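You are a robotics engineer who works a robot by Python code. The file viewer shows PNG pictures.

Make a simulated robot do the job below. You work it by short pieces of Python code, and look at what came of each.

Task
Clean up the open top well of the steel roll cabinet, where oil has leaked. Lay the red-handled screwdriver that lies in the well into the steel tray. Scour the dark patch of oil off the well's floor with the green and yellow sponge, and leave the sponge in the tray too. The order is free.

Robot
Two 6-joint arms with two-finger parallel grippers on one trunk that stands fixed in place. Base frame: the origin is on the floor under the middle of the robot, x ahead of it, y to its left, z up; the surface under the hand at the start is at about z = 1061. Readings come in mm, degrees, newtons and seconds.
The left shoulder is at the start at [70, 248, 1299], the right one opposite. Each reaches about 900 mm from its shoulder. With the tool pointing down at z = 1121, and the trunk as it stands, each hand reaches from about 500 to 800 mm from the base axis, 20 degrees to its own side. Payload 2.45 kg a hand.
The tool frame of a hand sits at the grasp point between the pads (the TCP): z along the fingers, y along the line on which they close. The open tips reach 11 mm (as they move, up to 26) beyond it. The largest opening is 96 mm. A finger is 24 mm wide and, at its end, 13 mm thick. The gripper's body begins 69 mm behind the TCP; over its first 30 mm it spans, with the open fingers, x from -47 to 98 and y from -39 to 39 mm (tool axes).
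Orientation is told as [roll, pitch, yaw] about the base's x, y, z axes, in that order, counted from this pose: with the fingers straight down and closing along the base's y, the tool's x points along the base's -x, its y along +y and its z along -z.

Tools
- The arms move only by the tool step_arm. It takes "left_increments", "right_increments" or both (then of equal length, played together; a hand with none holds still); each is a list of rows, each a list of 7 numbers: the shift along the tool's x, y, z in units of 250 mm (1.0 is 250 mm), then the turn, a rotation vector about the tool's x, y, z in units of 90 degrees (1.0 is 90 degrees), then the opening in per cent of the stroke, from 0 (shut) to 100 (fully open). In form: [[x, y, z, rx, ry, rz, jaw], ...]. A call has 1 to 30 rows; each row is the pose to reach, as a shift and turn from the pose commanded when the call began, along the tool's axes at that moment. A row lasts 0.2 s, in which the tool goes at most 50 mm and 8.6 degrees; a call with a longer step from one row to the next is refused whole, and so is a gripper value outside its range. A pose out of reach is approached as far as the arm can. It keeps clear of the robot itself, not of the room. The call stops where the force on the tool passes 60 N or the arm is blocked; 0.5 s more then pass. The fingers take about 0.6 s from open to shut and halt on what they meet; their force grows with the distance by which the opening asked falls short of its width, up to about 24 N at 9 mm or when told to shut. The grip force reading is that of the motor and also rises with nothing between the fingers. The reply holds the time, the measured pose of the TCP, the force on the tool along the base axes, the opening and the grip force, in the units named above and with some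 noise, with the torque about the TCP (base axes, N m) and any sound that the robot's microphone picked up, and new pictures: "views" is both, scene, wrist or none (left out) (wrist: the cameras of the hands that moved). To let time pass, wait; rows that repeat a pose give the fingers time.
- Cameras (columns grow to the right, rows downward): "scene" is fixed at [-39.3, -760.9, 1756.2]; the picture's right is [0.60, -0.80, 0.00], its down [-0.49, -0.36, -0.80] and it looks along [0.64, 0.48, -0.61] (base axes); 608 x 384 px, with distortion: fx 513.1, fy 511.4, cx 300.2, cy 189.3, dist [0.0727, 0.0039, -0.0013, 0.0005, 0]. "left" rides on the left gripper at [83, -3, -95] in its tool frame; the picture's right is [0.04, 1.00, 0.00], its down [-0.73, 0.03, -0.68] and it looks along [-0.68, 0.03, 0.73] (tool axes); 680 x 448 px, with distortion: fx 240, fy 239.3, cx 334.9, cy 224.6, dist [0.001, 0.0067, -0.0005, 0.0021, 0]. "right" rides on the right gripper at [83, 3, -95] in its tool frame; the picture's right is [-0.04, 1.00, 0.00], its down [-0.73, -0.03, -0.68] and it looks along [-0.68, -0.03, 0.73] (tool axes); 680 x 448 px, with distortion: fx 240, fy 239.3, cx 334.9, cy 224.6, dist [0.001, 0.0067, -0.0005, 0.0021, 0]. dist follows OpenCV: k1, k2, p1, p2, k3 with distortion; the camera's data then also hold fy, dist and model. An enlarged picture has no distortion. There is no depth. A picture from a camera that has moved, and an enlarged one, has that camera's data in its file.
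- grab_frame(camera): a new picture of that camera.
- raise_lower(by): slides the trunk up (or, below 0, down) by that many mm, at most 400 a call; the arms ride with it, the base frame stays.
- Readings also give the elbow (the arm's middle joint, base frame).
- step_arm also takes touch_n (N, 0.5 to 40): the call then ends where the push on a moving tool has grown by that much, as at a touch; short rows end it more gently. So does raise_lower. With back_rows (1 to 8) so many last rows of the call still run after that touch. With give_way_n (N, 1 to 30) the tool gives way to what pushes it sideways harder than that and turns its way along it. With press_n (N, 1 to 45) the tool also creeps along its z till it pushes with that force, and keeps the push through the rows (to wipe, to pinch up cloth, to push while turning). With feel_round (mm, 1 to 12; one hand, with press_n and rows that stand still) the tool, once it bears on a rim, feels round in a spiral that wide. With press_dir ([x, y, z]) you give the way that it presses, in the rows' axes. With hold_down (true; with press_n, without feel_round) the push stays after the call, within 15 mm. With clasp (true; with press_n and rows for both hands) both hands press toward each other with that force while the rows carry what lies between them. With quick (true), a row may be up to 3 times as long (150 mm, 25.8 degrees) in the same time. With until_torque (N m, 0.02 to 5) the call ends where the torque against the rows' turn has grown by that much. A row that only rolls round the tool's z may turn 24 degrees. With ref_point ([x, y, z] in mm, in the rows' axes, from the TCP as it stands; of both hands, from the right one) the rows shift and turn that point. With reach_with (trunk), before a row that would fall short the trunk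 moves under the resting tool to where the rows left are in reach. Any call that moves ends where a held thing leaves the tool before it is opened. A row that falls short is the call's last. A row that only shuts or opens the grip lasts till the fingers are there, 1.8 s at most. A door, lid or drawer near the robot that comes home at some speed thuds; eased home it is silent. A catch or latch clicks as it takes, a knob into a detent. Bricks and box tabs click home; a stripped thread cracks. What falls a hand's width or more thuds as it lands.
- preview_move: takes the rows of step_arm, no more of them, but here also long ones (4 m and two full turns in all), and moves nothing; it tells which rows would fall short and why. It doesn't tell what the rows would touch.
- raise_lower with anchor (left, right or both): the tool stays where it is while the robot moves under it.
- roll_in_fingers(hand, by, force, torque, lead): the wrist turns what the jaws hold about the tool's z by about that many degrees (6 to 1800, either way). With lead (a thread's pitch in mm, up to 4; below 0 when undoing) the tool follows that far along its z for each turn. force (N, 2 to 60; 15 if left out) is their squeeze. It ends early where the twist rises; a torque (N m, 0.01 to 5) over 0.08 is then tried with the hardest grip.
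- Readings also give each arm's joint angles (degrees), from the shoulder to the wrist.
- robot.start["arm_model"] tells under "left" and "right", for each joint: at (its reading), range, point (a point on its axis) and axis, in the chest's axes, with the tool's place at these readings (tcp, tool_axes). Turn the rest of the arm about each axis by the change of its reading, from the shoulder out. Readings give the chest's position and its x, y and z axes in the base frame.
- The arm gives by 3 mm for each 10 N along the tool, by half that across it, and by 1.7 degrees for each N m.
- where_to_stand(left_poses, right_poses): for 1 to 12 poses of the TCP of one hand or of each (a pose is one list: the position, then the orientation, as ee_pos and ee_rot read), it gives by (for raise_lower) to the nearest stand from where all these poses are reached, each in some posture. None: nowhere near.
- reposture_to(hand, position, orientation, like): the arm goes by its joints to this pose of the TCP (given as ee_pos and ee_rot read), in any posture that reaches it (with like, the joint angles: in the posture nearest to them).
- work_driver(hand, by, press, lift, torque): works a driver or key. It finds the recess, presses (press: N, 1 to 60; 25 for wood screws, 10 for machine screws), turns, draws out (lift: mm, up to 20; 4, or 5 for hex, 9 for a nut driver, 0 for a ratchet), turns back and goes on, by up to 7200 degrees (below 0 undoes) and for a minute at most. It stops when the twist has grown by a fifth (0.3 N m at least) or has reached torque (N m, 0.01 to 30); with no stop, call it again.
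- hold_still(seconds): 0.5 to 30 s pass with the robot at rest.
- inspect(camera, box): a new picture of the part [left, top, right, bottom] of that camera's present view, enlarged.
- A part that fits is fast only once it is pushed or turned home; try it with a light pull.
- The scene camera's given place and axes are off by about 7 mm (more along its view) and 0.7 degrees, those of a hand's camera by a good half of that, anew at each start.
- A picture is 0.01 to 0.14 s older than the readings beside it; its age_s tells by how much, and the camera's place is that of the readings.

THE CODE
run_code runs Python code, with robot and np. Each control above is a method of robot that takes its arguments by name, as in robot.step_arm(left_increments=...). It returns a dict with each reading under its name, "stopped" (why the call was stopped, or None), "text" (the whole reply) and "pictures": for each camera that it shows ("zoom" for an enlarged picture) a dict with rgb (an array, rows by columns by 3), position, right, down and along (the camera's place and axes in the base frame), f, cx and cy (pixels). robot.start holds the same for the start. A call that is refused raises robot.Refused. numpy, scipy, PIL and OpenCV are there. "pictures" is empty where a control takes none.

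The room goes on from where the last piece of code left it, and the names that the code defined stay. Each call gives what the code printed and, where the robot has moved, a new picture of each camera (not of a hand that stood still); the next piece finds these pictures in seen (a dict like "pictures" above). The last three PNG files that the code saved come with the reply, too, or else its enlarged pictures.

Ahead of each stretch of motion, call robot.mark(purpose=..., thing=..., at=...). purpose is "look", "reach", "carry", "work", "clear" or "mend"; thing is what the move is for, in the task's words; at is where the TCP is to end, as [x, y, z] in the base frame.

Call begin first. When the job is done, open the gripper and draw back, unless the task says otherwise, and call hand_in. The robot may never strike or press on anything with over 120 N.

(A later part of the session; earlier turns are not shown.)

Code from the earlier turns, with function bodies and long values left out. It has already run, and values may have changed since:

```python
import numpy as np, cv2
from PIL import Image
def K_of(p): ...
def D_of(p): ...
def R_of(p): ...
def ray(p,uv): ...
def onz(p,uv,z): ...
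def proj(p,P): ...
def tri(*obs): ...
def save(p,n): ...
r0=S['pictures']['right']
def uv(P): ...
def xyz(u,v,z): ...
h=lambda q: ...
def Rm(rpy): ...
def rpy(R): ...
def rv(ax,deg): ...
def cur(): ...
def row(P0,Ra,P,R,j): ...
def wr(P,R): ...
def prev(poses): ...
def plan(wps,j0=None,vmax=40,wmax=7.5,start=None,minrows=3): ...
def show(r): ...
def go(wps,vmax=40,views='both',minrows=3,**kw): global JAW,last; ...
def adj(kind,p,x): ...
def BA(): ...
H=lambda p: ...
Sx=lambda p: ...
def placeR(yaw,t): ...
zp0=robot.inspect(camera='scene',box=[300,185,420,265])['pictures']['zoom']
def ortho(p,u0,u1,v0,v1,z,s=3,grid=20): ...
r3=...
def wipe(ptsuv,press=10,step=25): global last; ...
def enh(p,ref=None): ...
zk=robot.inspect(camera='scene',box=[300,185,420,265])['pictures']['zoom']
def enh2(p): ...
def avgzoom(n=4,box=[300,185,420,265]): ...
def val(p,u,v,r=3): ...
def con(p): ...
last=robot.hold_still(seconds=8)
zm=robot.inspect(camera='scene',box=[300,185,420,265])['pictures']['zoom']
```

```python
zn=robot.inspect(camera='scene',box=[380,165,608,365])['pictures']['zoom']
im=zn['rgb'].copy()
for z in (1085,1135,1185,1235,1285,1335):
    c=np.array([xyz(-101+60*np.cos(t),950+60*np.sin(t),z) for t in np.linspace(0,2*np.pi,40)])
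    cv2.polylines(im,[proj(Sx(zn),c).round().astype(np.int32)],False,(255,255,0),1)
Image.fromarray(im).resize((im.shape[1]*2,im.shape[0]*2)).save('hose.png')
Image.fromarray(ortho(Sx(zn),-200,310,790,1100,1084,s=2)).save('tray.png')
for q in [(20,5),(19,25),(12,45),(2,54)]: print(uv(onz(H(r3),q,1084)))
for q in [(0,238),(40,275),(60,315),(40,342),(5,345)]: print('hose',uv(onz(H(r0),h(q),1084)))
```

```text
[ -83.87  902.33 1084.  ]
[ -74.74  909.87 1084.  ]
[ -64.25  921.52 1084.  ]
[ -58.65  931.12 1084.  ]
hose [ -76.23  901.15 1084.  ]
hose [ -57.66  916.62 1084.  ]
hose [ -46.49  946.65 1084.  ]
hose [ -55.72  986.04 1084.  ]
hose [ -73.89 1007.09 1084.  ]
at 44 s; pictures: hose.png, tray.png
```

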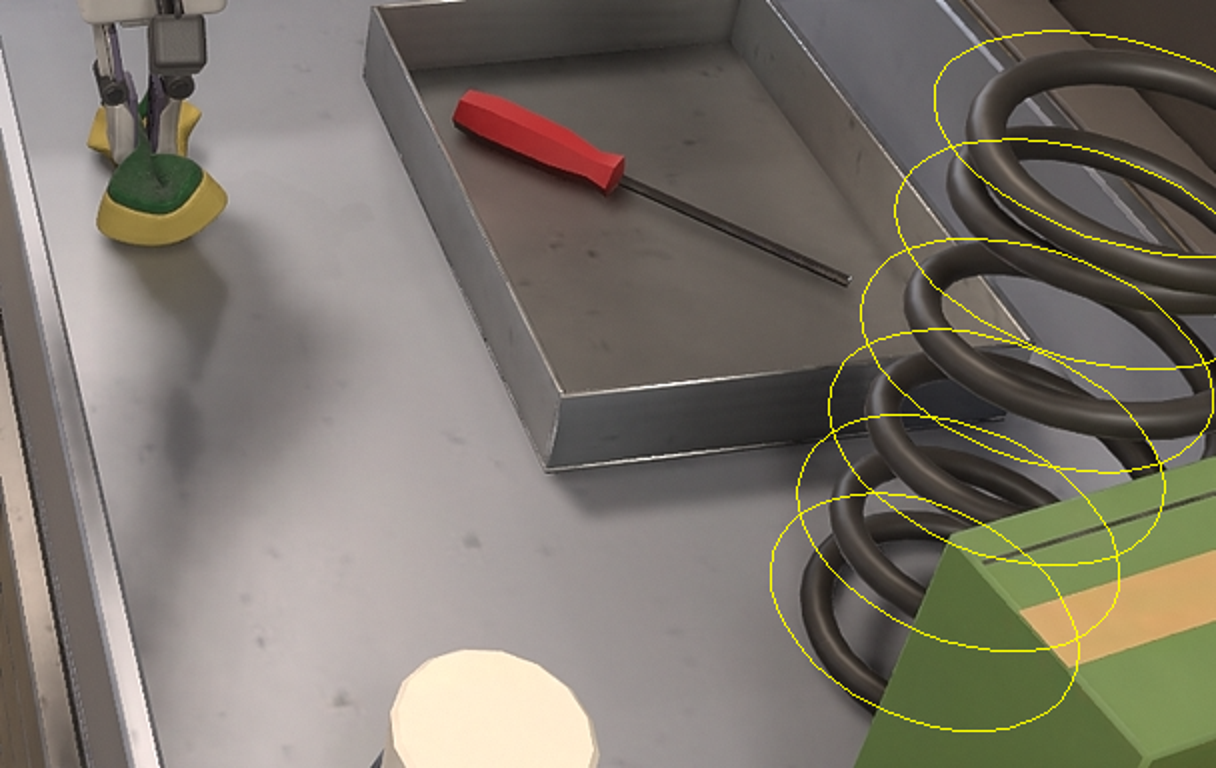

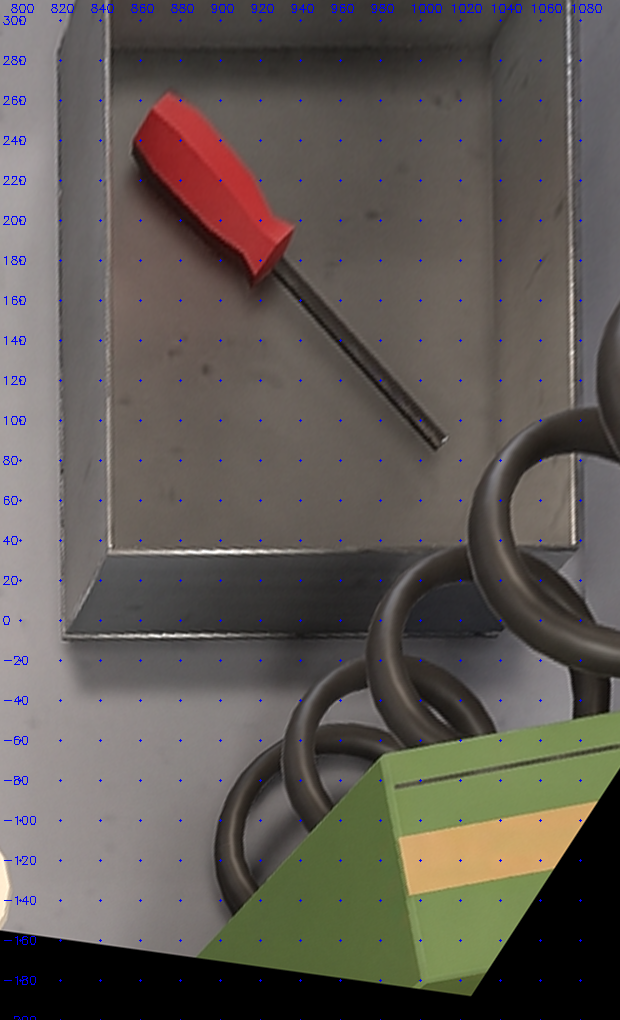

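```python
RT=placeR(50,7);PT=xyz(89,890,1128)
wps=[(xyz(215,692,1168),placeR(45,.5),0),(xyz(152,785,1208),placeR(47.5,4),0),(xyz(93,882,1196),placeR(50,7),0),(PT+[0,0,14],RT,0)]
rows,q=plan(wps);print(np.array([uv(s[:3]) for s in q]),wr(PT,RT))
t=robot.preview_move(right_increments=rows)['text'];print(t)
if 'every row' in t:
    robot.mark(purpose='carry',thing='green and yellow sponge',at=PT.round().tolist())
    r=go(wps)
    zq=robot.inspect(camera='scene',box=[300,185,420,265])['pictures']['zoom'];save(zq,'zq.png')
    Image.fromarray(enh2(zq)).save('o_patch.png')
    zr=robot.inspect(camera='scene',box=[390,185,540,290])['pictures']['zoom'];save(zr,'zr.png')
```

```text
[[ 223.62  682.3  1119.4 ]
 [ 222.12  683.94 1137.67]
 [ 215.13  691.85 1167.71]
 [ 199.18  713.57 1187.58]
 [ 175.67  748.67 1202.23]
 [ 152.17  784.74 1208.  ]
 [ 127.89  823.46 1206.56]
 [ 104.25  862.53 1202.2 ]
 [  92.42  883.13 1194.41]
 [  89.43  889.12 1162.55]
 [  89.    890.   1142.  ]] 673.9625773821691
every row is in reach
10 rows
stopped None t 47.4 pos [686.6, -570.1, 1137.4] uv [  88.58  888.02 1137.4 ] rot [-6.6, -0.1, 50.1] F [-1.0, -0.6, -0.3] T [-0.01, -0.03, 0.02] w 7.3 g 22.5 elbow [384.7, -428.3, 1408.9]
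   right joints allow a turn about the tool's z of: [240.0, -100.0]
at 47 s; pictures: scene, right, zq.png, o_patch.png, zr.png
```

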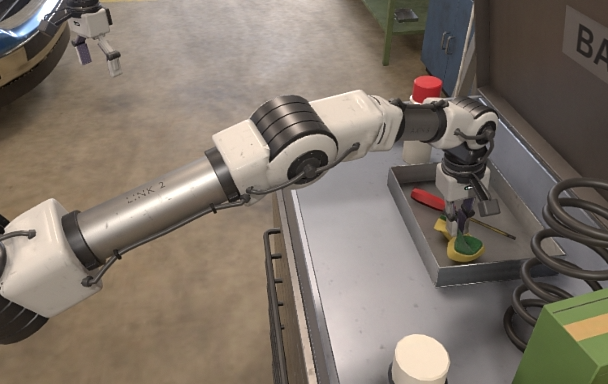

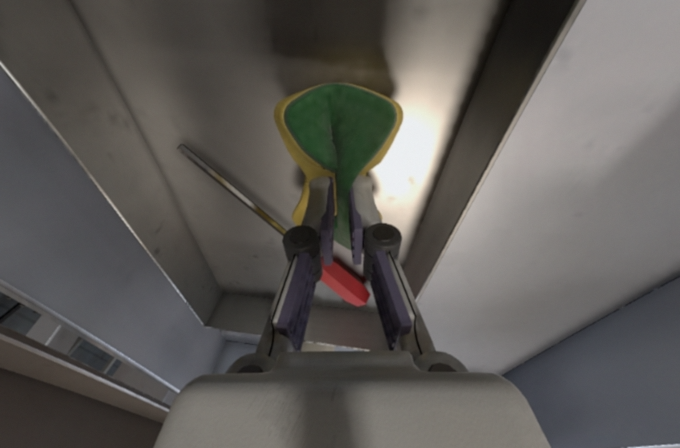

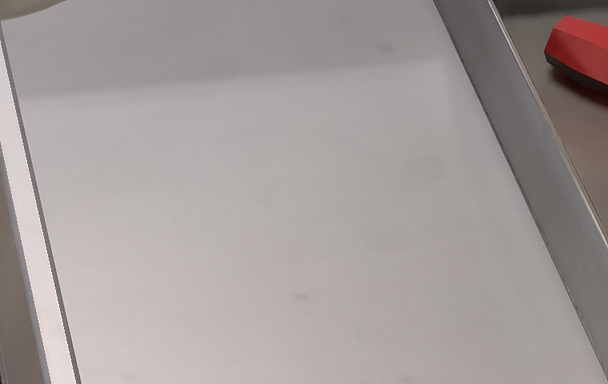

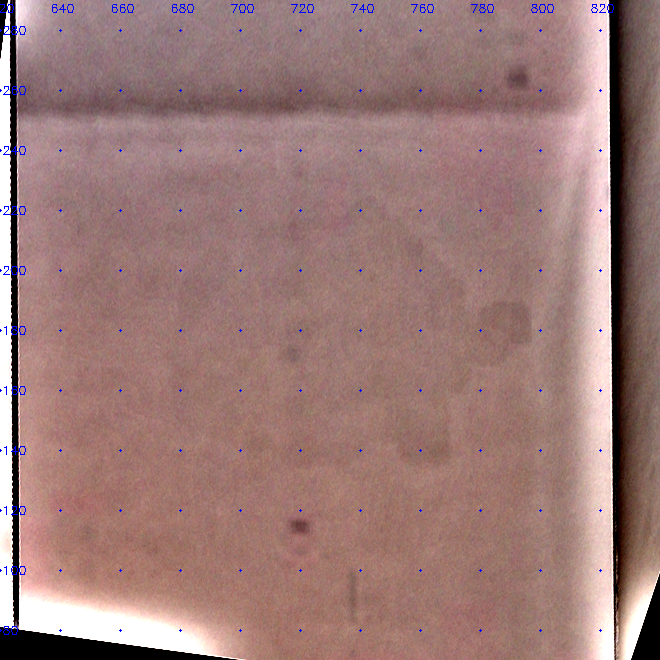

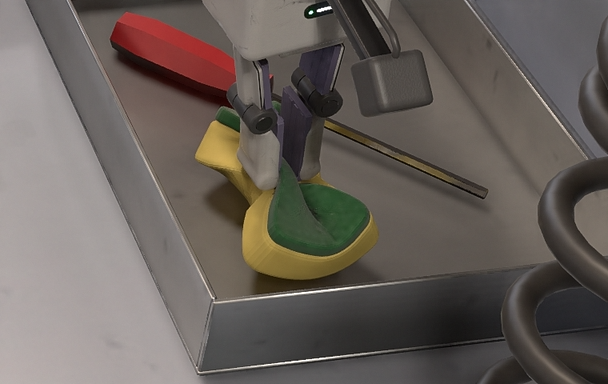

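```python
P,R=cur()
T=xyz(88,890,1123)
robot.mark(purpose='carry',thing='green and yellow sponge',at=T.round().tolist())
r=go([(T,R,0)],vmax=5,touch_n=3,views='none')
P,R=cur()
robot.mark(purpose='clear',thing='green and yellow sponge',at=P.round().tolist())
last=robot.step_arm(right_increments=[[0,0,0,0,0,0,j] for j in(18,32,48,64,80)],views='both');JAW=80;show(last)
zr=robot.inspect(camera='scene',box=[390,185,540,290])['pictures']['zoom']
```

```text
4 rows
stopped stopped in row 4 (right hand): the force on the tool changed by as much as was asked; the commanded pose now lies on the row's line, as far along as the tool got t 48.8 pos [688.9, -570.7, 1127.1] uv [  89.8   890.07 1127.1 ] rot [-6.6, -0.2, 50.1] F [0.7, 0.8, 2.0] T [0.01, -0.02, 0.02] w 7.3 g 22.7 elbow [385.6, -430.0, 1400.9]
   right joints allow a turn about the tool's z of: [240.0, -100.0]
   stopped in row 4 (right hand): the force on the tool changed by as much as was asked; the commanded pose now lies on the row's line, as far along as the tool got
stopped None t 51.0 pos [688.1, -570.7, 1126.5] uv [  89.23  889.5  1126.5 ] rot [-6.7, -0.2, 50.1] F [0.7, -0.1, -0.5] T [0.0, -0.03, 0.03] w 76.2 g 0.1 elbow [386.1, -428.8, 1399.9]
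   right joints allow a turn about the tool's z of: [240.0, -100.0]
at 51 s; pictures: scene, right, 077_zoom.png
```

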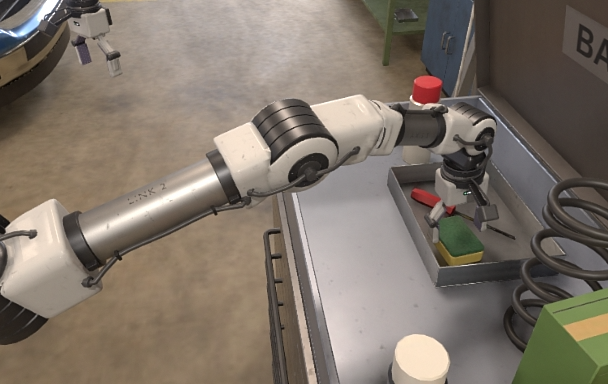

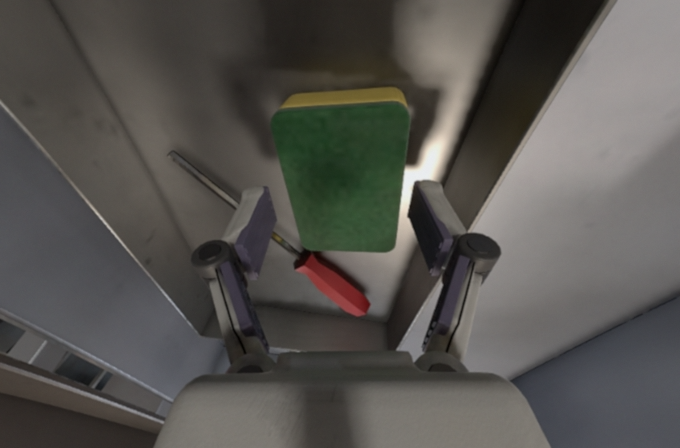

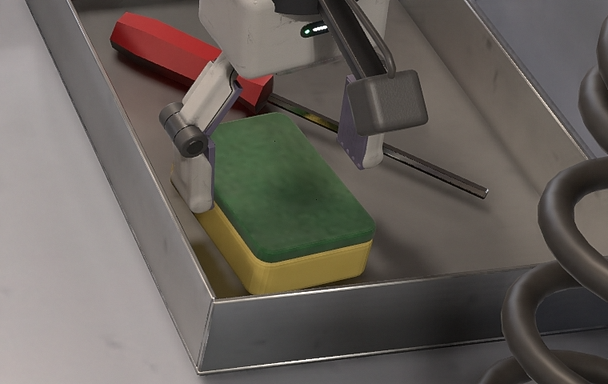

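```python
P,R=cur()
E=xyz(160,700,1310)
robot.mark(purpose='clear',thing='green and yellow sponge',at=E.round().tolist())
r=go([(xyz(91,880,1195),R,88),(E,Rm([0,0,42]),100)])
zq=robot.inspect(camera='scene',box=[285,140,465,310])['pictures']['zoom'];save(zq,'zq.png')
zq2=robot.inspect(camera='scene',box=[300,185,420,265])['pictures']['zoom']
Image.fromarray(enh2(zq2)).save('o_patch.png')
zr=robot.inspect(camera='scene',box=[370,140,600,300])['pictures']['zoom'];save(zr,'zr.png')
```

```text
10 rows
stopped None t 53.5 pos [602.5, -386.0, 1310.3] uv [ 157.96  697.89 1310.3 ] rot [-0.6, 0.0, 41.9] F [0.1, 0.3, -0.4] T [-0.01, 0.01, 0.01] w 94.6 g 0.1 elbow [293.1, -352.5, 1587.7]
   right joints allow a turn about the tool's z of: [220.0, -120.0]
at 54 s; pictures: scene, right, zq.png, o_patch.png, zr.png
```

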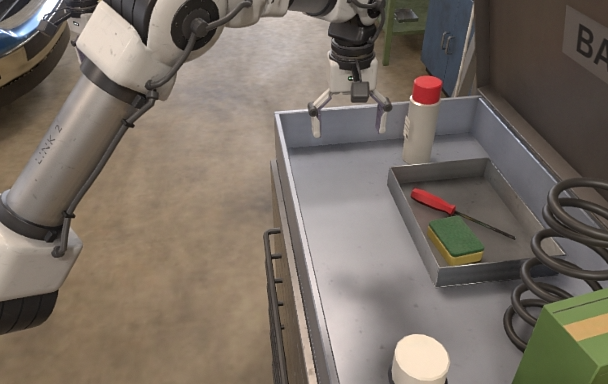

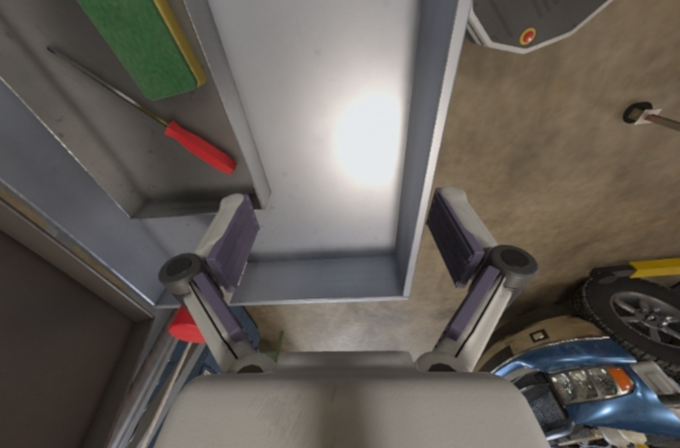

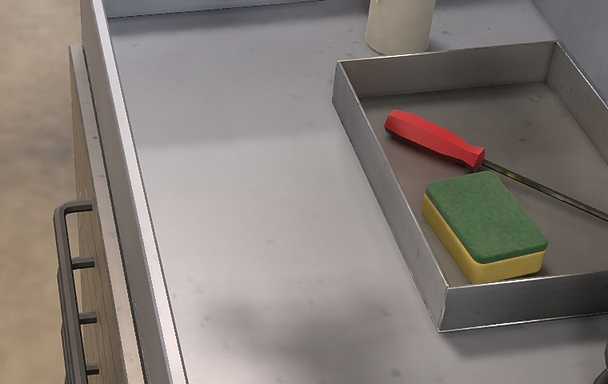

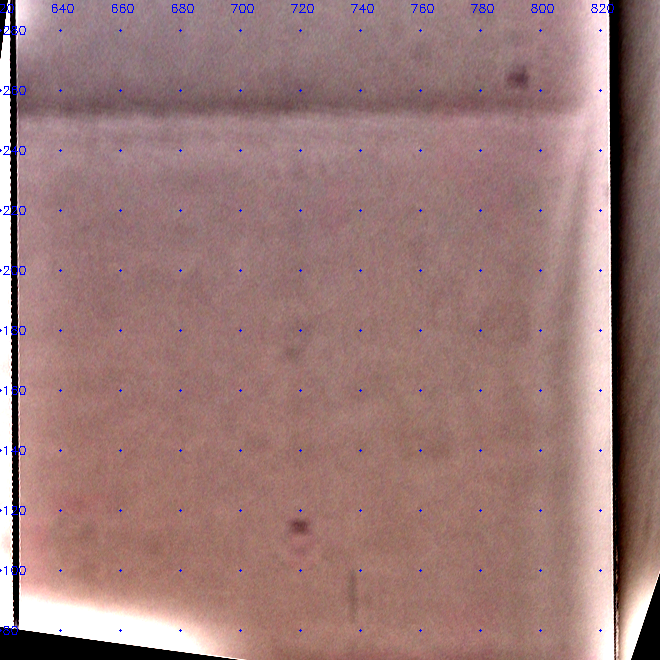

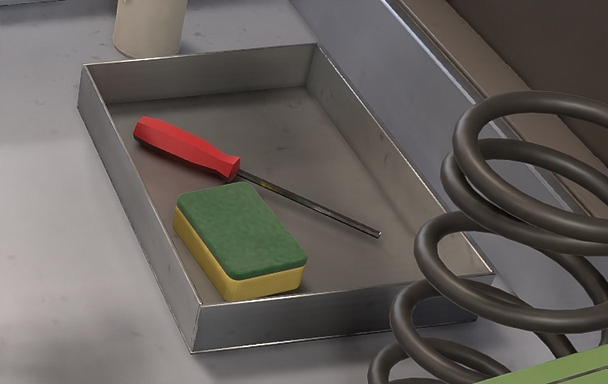

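Request:
hand_in()

```text
Handed in.
```

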